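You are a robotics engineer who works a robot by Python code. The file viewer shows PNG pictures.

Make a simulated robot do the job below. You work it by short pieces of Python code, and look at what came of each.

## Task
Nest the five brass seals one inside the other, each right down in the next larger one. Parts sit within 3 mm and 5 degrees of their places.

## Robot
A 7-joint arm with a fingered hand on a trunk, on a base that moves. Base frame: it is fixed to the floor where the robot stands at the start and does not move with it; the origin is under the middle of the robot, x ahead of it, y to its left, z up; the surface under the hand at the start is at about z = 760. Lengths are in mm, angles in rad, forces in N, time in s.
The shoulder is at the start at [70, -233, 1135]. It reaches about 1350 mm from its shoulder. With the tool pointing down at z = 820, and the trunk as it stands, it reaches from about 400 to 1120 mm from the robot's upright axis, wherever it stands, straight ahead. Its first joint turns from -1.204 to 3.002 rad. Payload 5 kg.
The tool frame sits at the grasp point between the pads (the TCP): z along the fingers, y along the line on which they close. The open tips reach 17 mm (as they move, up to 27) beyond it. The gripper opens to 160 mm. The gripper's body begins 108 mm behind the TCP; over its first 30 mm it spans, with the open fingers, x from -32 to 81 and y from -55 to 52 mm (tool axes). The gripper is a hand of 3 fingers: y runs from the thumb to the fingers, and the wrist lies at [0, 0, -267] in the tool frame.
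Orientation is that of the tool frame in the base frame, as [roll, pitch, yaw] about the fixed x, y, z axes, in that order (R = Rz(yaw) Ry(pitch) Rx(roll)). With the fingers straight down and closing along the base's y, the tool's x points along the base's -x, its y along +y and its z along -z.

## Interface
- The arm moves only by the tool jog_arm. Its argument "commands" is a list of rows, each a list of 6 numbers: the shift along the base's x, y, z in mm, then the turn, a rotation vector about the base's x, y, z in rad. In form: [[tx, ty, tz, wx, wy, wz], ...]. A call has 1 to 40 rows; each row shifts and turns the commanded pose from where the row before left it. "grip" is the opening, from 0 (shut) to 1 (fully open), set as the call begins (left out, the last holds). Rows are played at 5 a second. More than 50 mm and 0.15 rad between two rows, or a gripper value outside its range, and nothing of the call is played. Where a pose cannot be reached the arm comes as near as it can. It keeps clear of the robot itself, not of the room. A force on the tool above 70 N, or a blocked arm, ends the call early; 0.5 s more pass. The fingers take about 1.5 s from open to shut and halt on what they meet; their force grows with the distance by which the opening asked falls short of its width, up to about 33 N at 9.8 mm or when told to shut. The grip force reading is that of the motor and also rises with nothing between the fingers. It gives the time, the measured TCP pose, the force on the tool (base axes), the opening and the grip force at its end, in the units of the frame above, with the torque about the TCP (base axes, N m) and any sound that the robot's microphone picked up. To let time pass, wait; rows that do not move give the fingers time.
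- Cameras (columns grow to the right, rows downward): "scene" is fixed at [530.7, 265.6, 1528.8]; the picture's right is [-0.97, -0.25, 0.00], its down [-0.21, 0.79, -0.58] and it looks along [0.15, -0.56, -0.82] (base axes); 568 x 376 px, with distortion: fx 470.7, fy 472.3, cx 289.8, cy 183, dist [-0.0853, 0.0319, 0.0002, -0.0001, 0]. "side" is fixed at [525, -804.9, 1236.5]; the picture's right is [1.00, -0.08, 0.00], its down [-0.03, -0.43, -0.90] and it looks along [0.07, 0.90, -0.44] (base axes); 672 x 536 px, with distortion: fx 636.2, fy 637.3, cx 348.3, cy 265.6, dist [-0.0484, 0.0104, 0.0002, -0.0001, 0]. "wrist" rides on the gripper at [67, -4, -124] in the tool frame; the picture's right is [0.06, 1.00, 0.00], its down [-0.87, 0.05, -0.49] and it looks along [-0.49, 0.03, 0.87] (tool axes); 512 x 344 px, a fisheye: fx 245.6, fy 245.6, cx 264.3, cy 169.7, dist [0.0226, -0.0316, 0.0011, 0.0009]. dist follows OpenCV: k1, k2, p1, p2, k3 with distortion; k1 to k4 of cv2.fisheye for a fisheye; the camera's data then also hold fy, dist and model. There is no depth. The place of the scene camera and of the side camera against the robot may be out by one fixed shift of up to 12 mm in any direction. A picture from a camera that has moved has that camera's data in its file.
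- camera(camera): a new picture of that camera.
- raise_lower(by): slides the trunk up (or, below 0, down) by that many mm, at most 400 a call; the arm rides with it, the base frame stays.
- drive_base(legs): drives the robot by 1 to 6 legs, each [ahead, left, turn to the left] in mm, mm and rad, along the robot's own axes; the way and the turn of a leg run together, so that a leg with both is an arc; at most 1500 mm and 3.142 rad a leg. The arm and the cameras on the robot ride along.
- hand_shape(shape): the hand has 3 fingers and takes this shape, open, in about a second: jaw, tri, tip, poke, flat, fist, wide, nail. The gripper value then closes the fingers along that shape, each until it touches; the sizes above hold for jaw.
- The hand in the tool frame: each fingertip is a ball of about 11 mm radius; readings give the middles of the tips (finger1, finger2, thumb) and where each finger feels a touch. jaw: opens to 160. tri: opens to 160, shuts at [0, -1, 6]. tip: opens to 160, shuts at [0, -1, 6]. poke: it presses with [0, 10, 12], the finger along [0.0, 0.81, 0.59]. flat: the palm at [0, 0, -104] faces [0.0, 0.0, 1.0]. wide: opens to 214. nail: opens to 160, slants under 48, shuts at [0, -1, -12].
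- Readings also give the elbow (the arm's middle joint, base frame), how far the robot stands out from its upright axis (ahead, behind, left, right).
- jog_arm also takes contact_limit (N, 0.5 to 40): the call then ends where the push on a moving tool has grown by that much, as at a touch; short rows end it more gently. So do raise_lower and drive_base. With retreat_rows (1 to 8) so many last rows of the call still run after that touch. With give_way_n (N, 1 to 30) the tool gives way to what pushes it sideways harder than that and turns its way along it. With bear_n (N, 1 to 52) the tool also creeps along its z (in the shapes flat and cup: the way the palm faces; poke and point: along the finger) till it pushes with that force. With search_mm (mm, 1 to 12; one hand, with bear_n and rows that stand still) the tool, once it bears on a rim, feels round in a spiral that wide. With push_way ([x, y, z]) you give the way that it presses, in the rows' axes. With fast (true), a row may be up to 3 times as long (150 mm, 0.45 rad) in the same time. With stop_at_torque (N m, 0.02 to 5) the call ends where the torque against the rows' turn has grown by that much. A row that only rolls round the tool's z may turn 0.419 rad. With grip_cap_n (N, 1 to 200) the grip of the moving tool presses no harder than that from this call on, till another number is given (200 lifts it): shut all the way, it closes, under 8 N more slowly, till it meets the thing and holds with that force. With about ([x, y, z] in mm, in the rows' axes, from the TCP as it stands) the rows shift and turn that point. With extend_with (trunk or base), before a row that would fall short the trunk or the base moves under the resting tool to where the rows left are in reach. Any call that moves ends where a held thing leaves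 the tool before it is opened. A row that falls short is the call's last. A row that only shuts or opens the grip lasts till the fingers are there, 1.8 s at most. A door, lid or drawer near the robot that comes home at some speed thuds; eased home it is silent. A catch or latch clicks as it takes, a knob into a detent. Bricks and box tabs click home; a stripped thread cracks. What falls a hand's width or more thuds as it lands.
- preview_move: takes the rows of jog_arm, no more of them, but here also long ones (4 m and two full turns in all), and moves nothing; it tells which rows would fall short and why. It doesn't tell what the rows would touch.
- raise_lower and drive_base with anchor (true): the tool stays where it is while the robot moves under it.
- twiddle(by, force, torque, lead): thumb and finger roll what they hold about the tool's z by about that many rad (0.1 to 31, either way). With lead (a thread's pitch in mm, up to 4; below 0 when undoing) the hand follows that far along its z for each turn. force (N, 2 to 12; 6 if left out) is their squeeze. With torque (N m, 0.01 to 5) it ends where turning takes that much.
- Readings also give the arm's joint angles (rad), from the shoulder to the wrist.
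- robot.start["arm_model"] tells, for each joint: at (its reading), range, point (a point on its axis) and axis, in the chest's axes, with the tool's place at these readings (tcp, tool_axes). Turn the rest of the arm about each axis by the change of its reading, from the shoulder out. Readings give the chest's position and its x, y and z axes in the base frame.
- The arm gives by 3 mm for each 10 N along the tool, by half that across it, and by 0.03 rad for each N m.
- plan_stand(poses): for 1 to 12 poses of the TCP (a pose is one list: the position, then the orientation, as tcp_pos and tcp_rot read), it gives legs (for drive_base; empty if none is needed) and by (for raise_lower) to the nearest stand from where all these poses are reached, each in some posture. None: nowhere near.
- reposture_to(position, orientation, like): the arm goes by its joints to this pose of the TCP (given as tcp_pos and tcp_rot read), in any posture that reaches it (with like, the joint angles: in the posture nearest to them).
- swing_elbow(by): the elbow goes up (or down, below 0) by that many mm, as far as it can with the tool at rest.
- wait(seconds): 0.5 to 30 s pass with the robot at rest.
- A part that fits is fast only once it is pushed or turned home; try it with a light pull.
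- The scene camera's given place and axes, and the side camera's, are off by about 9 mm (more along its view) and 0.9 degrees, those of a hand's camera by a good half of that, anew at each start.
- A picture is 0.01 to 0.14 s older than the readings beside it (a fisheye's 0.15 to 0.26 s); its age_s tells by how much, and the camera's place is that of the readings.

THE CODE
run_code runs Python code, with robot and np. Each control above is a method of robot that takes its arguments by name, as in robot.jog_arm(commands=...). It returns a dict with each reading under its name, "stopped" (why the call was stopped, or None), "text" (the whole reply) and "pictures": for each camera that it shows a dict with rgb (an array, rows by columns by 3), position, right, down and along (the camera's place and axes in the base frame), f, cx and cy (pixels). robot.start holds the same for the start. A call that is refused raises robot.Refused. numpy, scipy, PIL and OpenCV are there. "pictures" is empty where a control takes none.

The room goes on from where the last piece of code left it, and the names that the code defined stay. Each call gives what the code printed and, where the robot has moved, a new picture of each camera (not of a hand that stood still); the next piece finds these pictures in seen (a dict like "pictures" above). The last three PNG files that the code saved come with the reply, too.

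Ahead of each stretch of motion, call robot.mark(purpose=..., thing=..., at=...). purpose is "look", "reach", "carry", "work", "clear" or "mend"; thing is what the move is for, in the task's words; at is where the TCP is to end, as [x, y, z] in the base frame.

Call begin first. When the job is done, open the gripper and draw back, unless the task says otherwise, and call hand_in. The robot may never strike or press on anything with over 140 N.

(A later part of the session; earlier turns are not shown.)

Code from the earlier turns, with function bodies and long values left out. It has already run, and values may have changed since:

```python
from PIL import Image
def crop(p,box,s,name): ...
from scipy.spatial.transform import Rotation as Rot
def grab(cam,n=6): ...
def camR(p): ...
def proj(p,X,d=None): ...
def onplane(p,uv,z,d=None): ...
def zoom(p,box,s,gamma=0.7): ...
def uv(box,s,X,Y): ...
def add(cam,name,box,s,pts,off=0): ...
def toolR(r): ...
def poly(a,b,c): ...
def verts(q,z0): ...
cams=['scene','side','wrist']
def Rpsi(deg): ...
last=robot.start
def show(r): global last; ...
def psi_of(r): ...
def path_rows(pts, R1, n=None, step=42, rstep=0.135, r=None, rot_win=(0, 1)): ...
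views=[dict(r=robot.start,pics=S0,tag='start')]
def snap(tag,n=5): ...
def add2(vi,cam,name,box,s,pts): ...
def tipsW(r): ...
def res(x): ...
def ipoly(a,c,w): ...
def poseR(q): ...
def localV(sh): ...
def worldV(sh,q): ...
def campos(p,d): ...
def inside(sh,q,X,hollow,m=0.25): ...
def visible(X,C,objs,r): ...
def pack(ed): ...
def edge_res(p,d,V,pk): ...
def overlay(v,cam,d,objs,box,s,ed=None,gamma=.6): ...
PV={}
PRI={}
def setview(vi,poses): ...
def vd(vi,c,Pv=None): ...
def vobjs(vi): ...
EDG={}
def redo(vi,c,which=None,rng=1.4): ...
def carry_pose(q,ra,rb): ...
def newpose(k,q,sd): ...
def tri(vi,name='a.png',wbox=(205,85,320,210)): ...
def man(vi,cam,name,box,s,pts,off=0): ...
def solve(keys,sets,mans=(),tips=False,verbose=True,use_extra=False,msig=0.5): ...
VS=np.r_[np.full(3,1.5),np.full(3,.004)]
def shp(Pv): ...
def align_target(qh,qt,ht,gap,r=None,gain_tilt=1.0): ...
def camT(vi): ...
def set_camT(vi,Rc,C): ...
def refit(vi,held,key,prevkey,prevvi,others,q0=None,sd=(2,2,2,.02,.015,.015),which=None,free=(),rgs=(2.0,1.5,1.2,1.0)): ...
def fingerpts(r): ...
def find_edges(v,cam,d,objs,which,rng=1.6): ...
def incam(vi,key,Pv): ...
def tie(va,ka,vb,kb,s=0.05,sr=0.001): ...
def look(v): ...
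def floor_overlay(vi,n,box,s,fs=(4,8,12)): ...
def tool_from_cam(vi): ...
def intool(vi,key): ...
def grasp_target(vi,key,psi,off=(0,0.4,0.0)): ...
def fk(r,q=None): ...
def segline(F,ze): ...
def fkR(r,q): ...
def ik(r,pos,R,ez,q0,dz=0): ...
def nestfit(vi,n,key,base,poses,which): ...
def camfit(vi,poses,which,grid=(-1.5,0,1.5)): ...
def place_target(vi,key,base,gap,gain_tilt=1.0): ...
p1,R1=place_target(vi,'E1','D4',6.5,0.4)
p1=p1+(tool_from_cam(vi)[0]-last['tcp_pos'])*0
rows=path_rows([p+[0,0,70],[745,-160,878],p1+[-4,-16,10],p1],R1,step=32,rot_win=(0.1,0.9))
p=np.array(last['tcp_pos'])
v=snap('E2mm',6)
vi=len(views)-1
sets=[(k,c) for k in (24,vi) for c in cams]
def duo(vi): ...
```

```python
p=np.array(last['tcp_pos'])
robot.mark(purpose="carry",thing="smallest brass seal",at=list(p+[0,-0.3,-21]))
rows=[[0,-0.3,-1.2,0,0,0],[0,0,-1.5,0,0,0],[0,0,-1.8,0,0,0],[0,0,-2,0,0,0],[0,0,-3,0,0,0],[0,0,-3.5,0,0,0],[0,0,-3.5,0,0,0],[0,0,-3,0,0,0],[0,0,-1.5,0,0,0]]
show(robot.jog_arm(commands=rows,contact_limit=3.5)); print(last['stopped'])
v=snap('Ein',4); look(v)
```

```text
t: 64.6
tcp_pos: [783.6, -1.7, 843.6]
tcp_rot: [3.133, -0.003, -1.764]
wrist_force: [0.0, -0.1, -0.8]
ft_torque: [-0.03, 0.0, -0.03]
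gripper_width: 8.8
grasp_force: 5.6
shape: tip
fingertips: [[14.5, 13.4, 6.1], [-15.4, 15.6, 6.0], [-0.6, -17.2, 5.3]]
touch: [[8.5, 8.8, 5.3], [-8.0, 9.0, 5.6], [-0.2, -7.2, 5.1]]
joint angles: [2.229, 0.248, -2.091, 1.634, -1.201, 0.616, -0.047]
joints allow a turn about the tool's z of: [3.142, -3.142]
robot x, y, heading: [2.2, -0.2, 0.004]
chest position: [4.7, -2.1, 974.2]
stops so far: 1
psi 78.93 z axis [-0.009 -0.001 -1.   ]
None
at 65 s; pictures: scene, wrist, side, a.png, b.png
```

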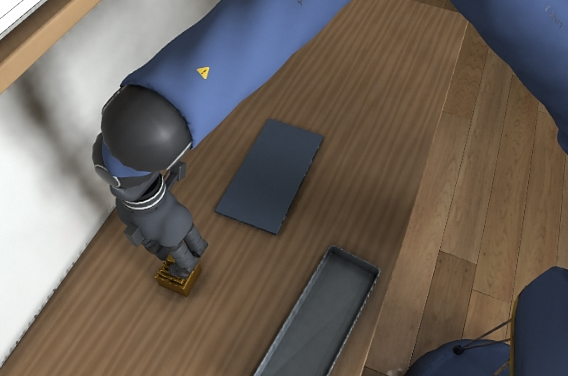

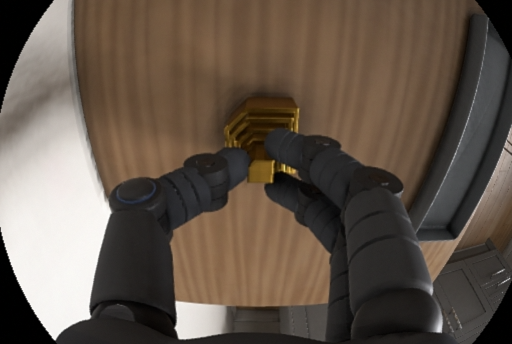

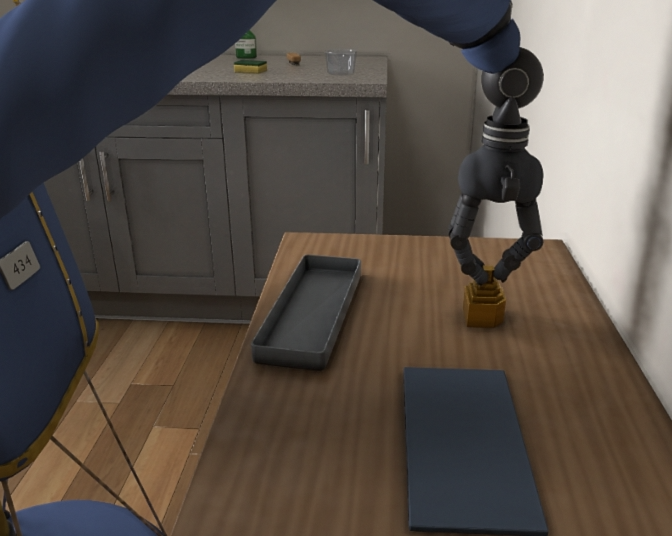

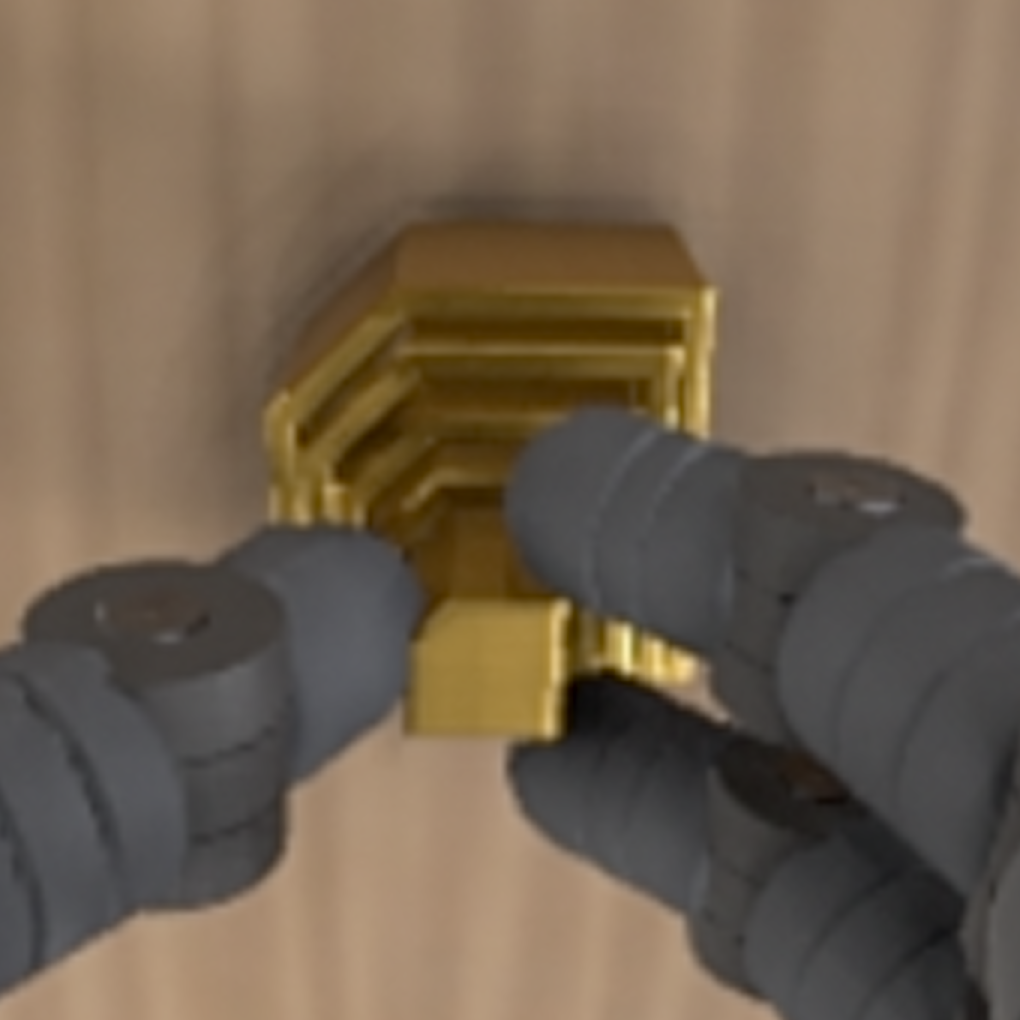

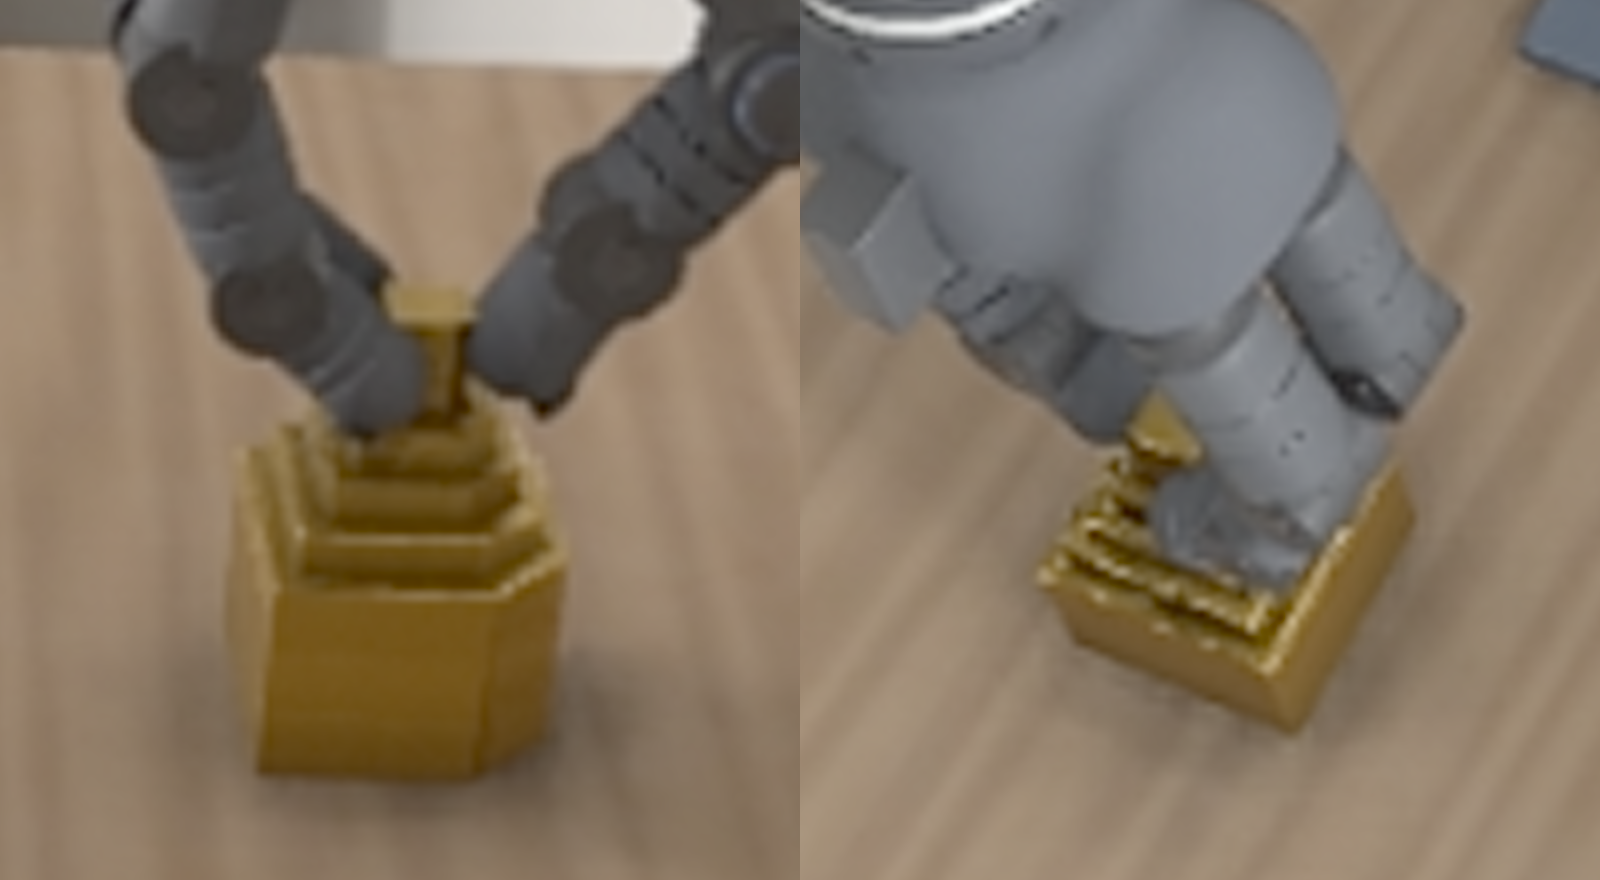

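```python
robot.mark(purpose="clear",thing="smallest brass seal",at=last['tcp_pos'])
show(robot.jog_arm(commands=[[0]*6],grip=0.25))
v=snap('Edown',6); vi=len(views)-1
nestfit(vi,'E','E4','D4',dict(A='A0',B='B4',C='C5',D='D4'),'ABCDE'); tri(vi)
```

```text
t: 65.9
tcp_pos: [783.5, -1.7, 844.1]
tcp_rot: [3.133, -0.003, -1.764]
wrist_force: [-0.1, -0.5, -1.2]
mean force: [-0.09, 0.21, -0.38]
ft_torque: [-0.01, 0.01, 0.03]
gripper_width: 38.1
grasp_force: 0.1
shape: tip
fingertips: [[15.0, 30.0, 8.1], [-15.2, 30.1, 5.9], [0.6, -32.5, 5.7]]
joint angles: [2.229, 0.25, -2.091, 1.634, -1.201, 0.616, -0.047]
joints allow a turn about the tool's z of: [3.142, -3.142]
robot x, y, heading: [2.2, -0.2, 0.004]
chest position: [4.5, -2.1, 974.2]
stops so far: 1
psi 78.93 z axis [-0.009 -0.001 -1.   ]
E4 [782.427   0.788 794.727] yaw,tilts [-97.82  -0.    -0.  ] sd [0.12 0.23 0.41] [0.78 0.01 0.01]
v27 [ 0.032 -0.786 -2.115  0.002 -0.001  0.001] sd [0.487 0.421 0.258 0.002 0.003 0.002]
rms 0.7175855969948488 562
[-0.043  0.643  7.784] [-0.042 -0.    -0.   ]
at 66 s; pictures: scene, wrist, side, a.png, b.png
```

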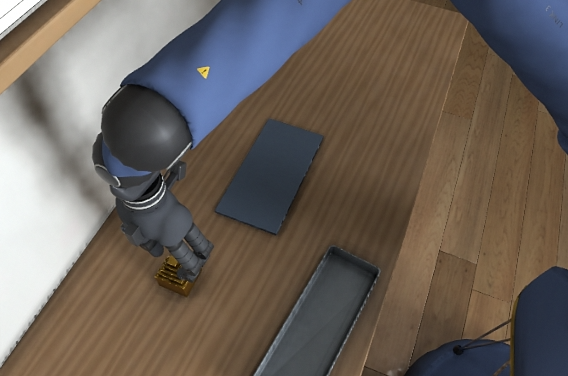

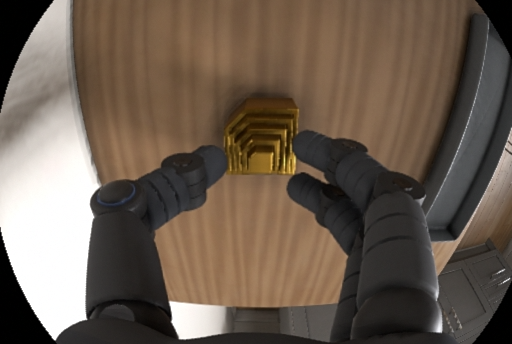

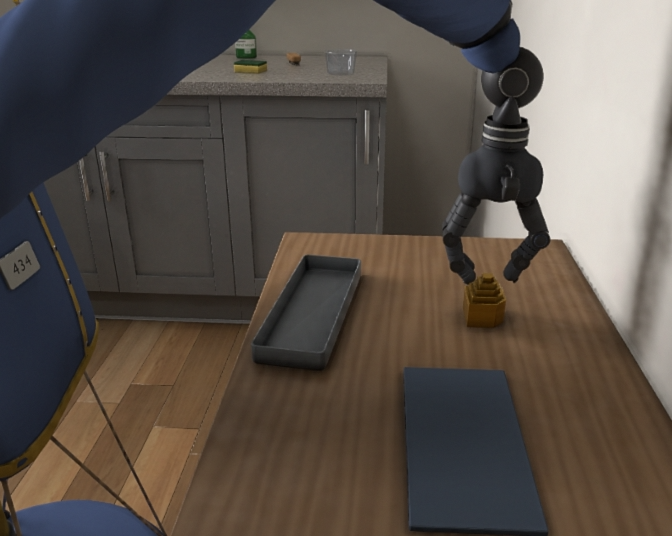

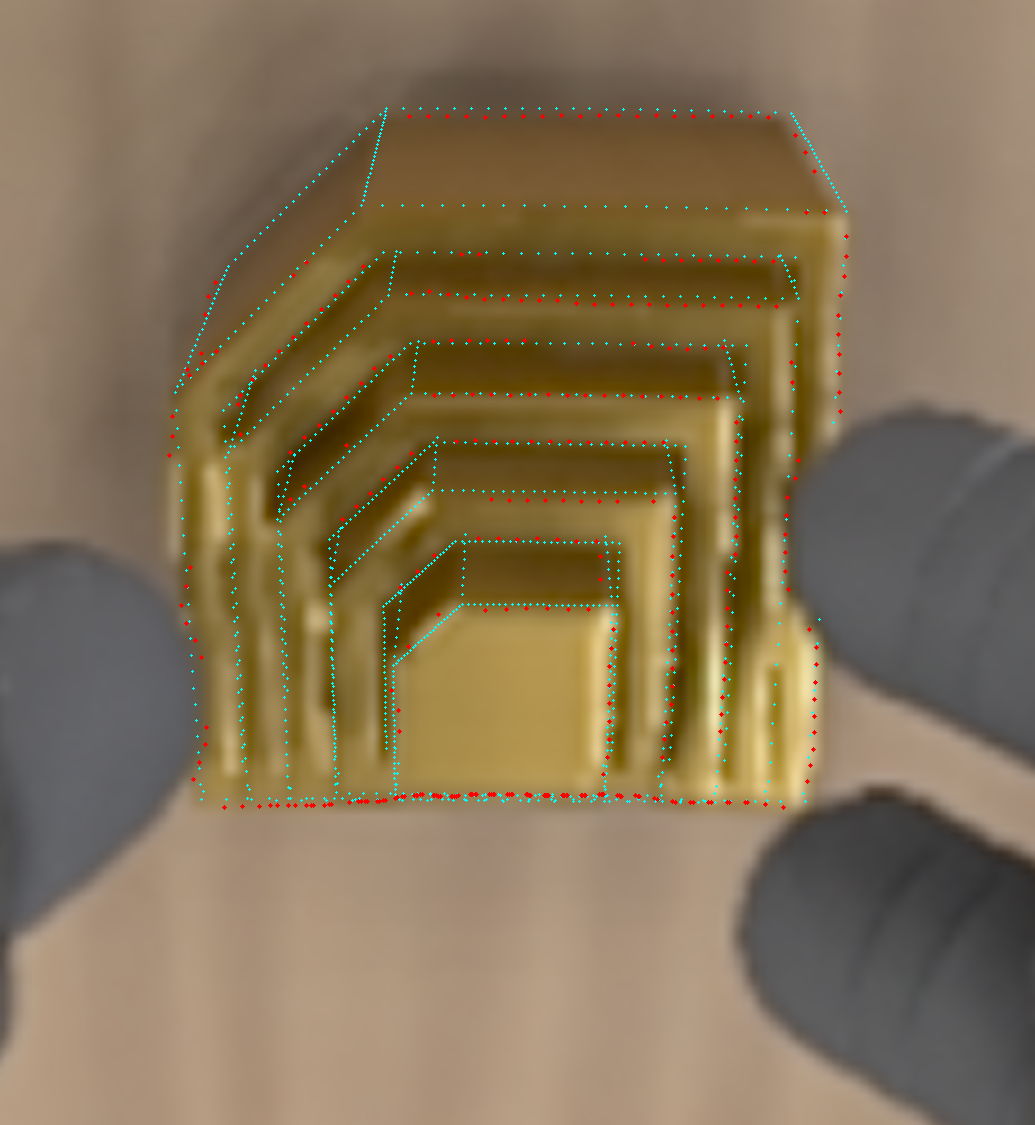

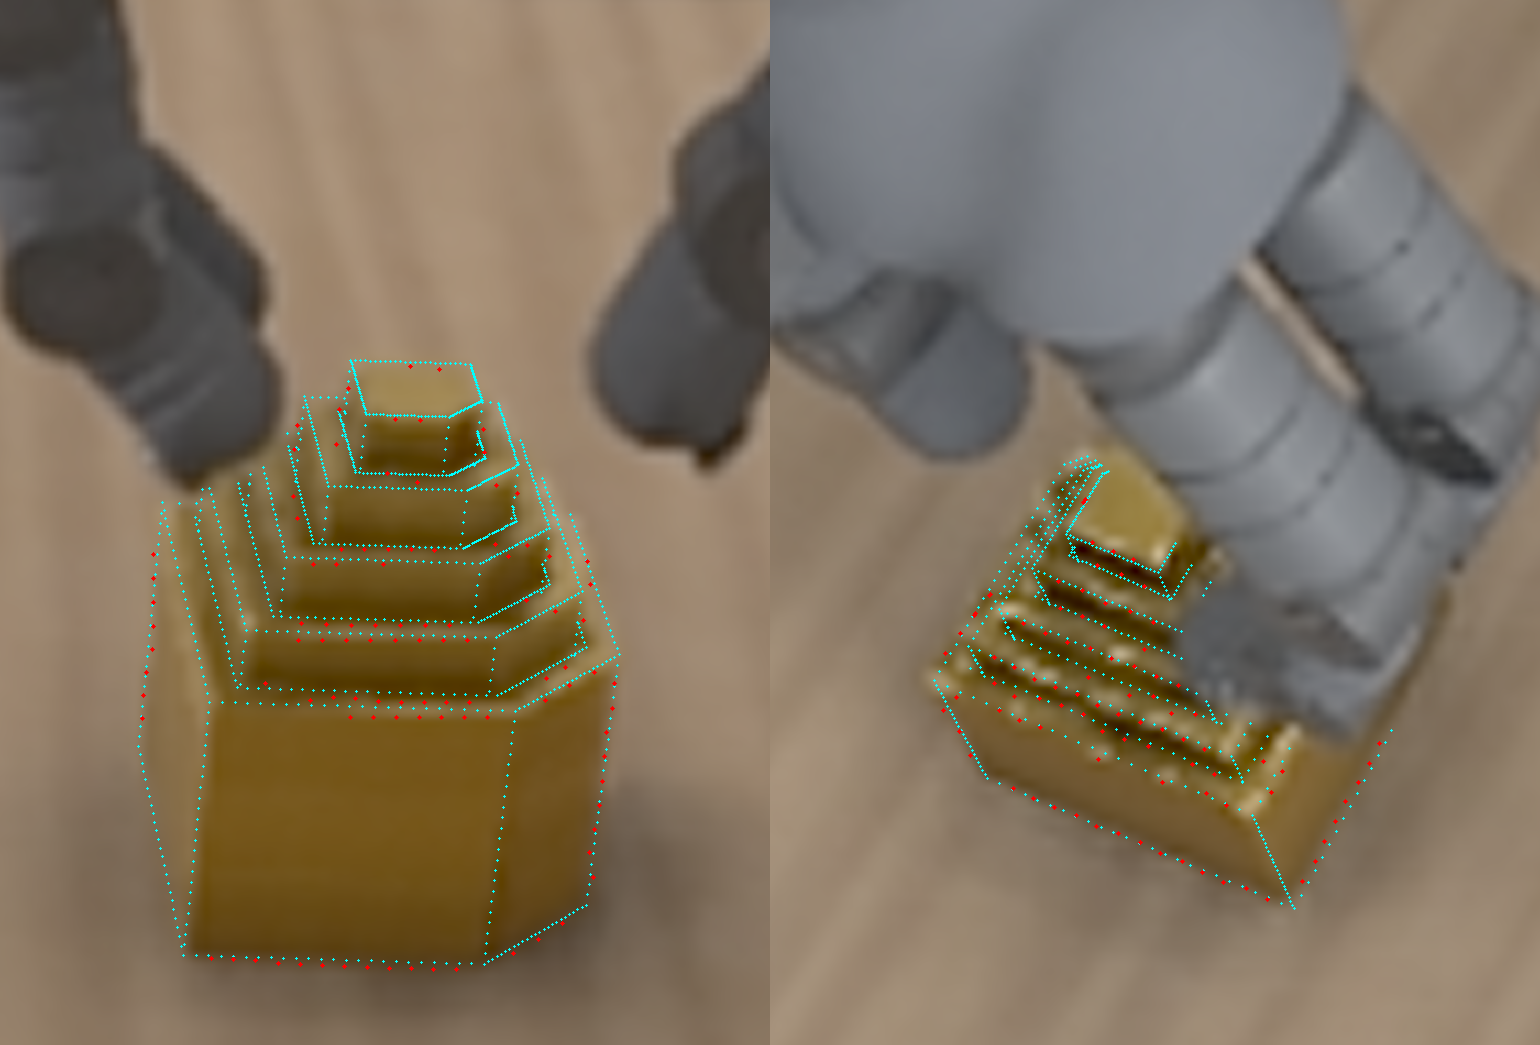

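```python
p=np.array(last['tcp_pos']); tgt=[670,-130,905]
robot.mark(purpose="clear",thing="nested brass seals",at=tgt)
rows=path_rows([p+[0,-4,42],[755,-90,878],tgt],toolR(last),step=34)
print((np.cumsum(np.array(rows)[:,:3],0)+p).round())
show(robot.jog_arm(commands=rows,grip=1.0))
v=snap('final',6); vi=len(views)-1
setview(vi,dict(A='A0',B='B4',C='C5',D='D4',E='E4'))
Image.fromarray(np.hstack([overlay(v,'side',vd(vi,'side'),vobjs(vi),(455,265,515,335),12),overlay(v,'scene',vd(vi,'scene'),vobjs(vi),(148,238,208,308),12)])).save('a.png')
Image.fromarray(np.hstack([zoom(v['pics']['side'],(455,265,515,335),12),zoom(v['pics']['scene'],(148,238,208,308),12)])).save('b.png')
for a,b in zip(['A0','B4','C5','D4'],['B4','C5','D4','E4']): print(b,(PV[b][:3]-PV[a][:3]).round(1),np.degrees(PV[b][3]-PV[a][3]).round(1))
```

```text
[[ 782.   -7.  858.]
 [ 775.  -24.  871.]
 [ 762.  -47.  879.]
 [ 744.  -72.  885.]
 [ 723.  -94.  890.]
 [ 701. -112.  896.]
 [ 683. -123.  901.]
 [ 670. -130.  905.]]
t: 67.9
tcp_pos: [671.1, -129.1, 903.9]
tcp_rot: [3.135, -0.001, -1.765]
wrist_force: [0.2, 0.1, 0.3]
ft_torque: [0.02, 0.01, -0.02]
gripper_width: 159.2
grasp_force: 0.0
shape: tip
fingertips: [[15.2, 90.6, 6.2], [-14.6, 90.8, 7.7], [-0.3, -91.6, 5.7]]
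joint angles: [2.409, 0.52, -2.087, 1.965, -1.251, 0.635, -0.019]
joints allow a turn about the tool's z of: [2.967, -3.142]
robot x, y, heading: [2.2, -0.2, 0.004]
chest position: [3.6, -2.7, 973.3]
stops so far: 1
psi 78.87 z axis [-0.007  0.    -1.   ]
B4 [-0.3  0.3  7.9] 0.1
C5 [0.4 0.5 8. ] -0.5
D4 [ 0.3 -0.3  8.2] 0.1
E4 [-0.   0.6  7.8] -0.0
at 68 s; pictures: scene, wrist, side, a.png, b.png
```

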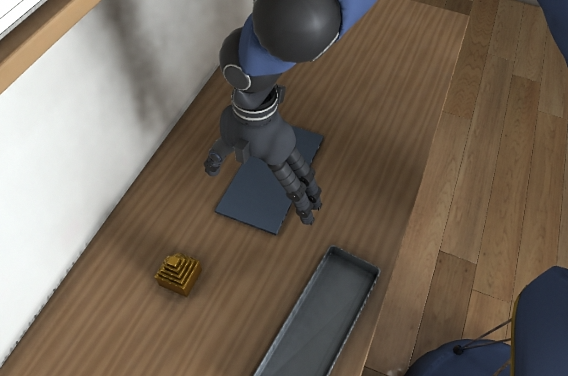

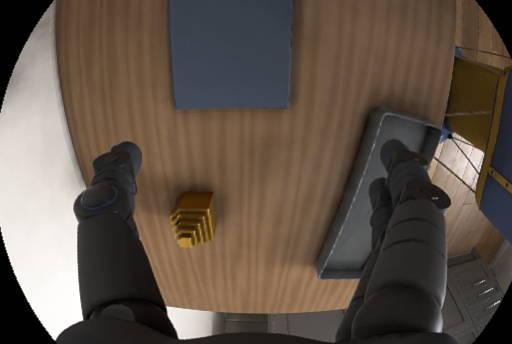

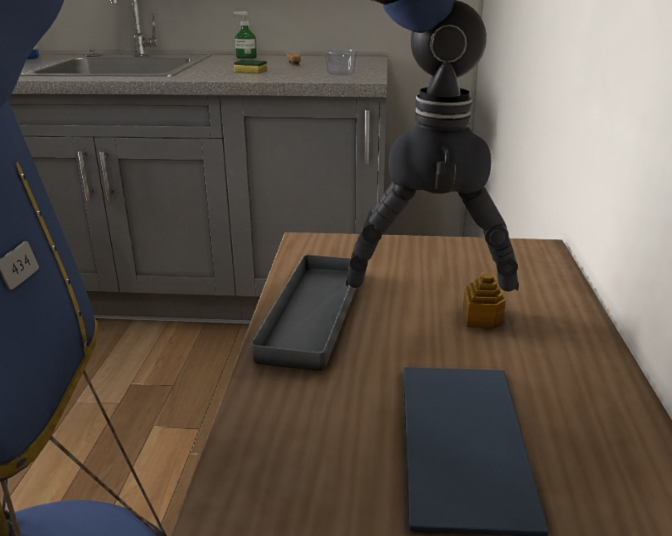

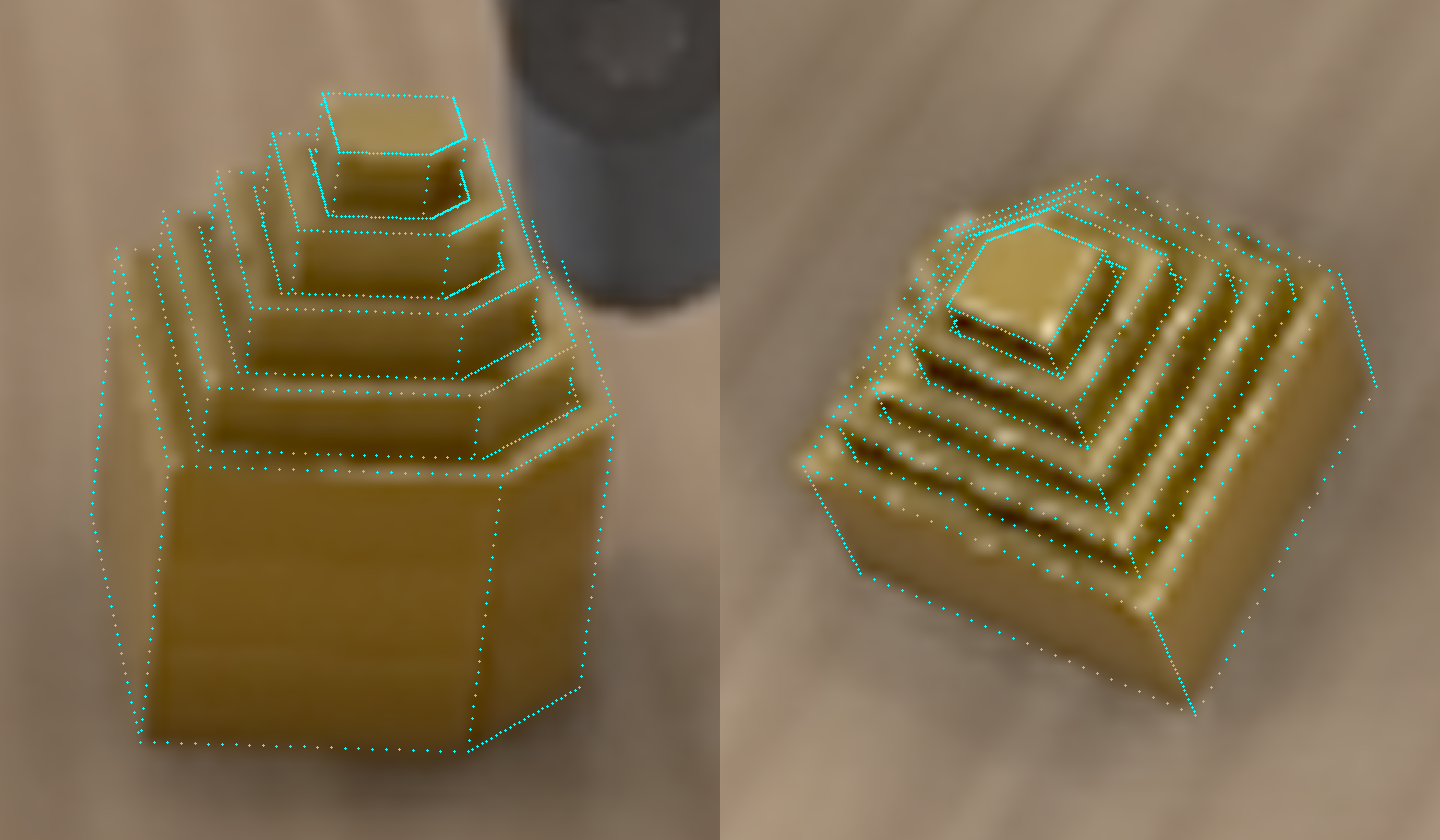

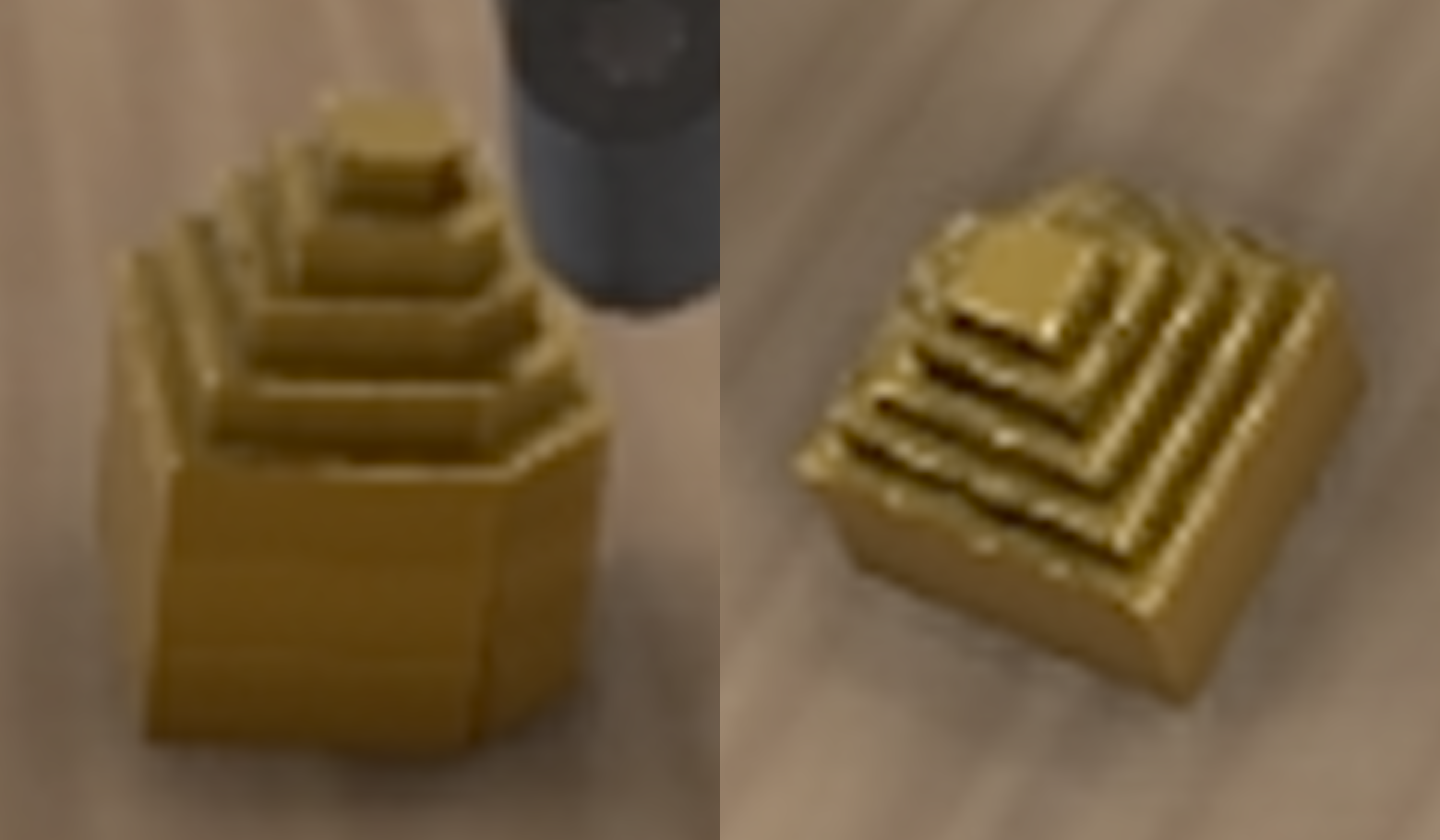

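Request:
hand_in()

```text
Handed in.
```

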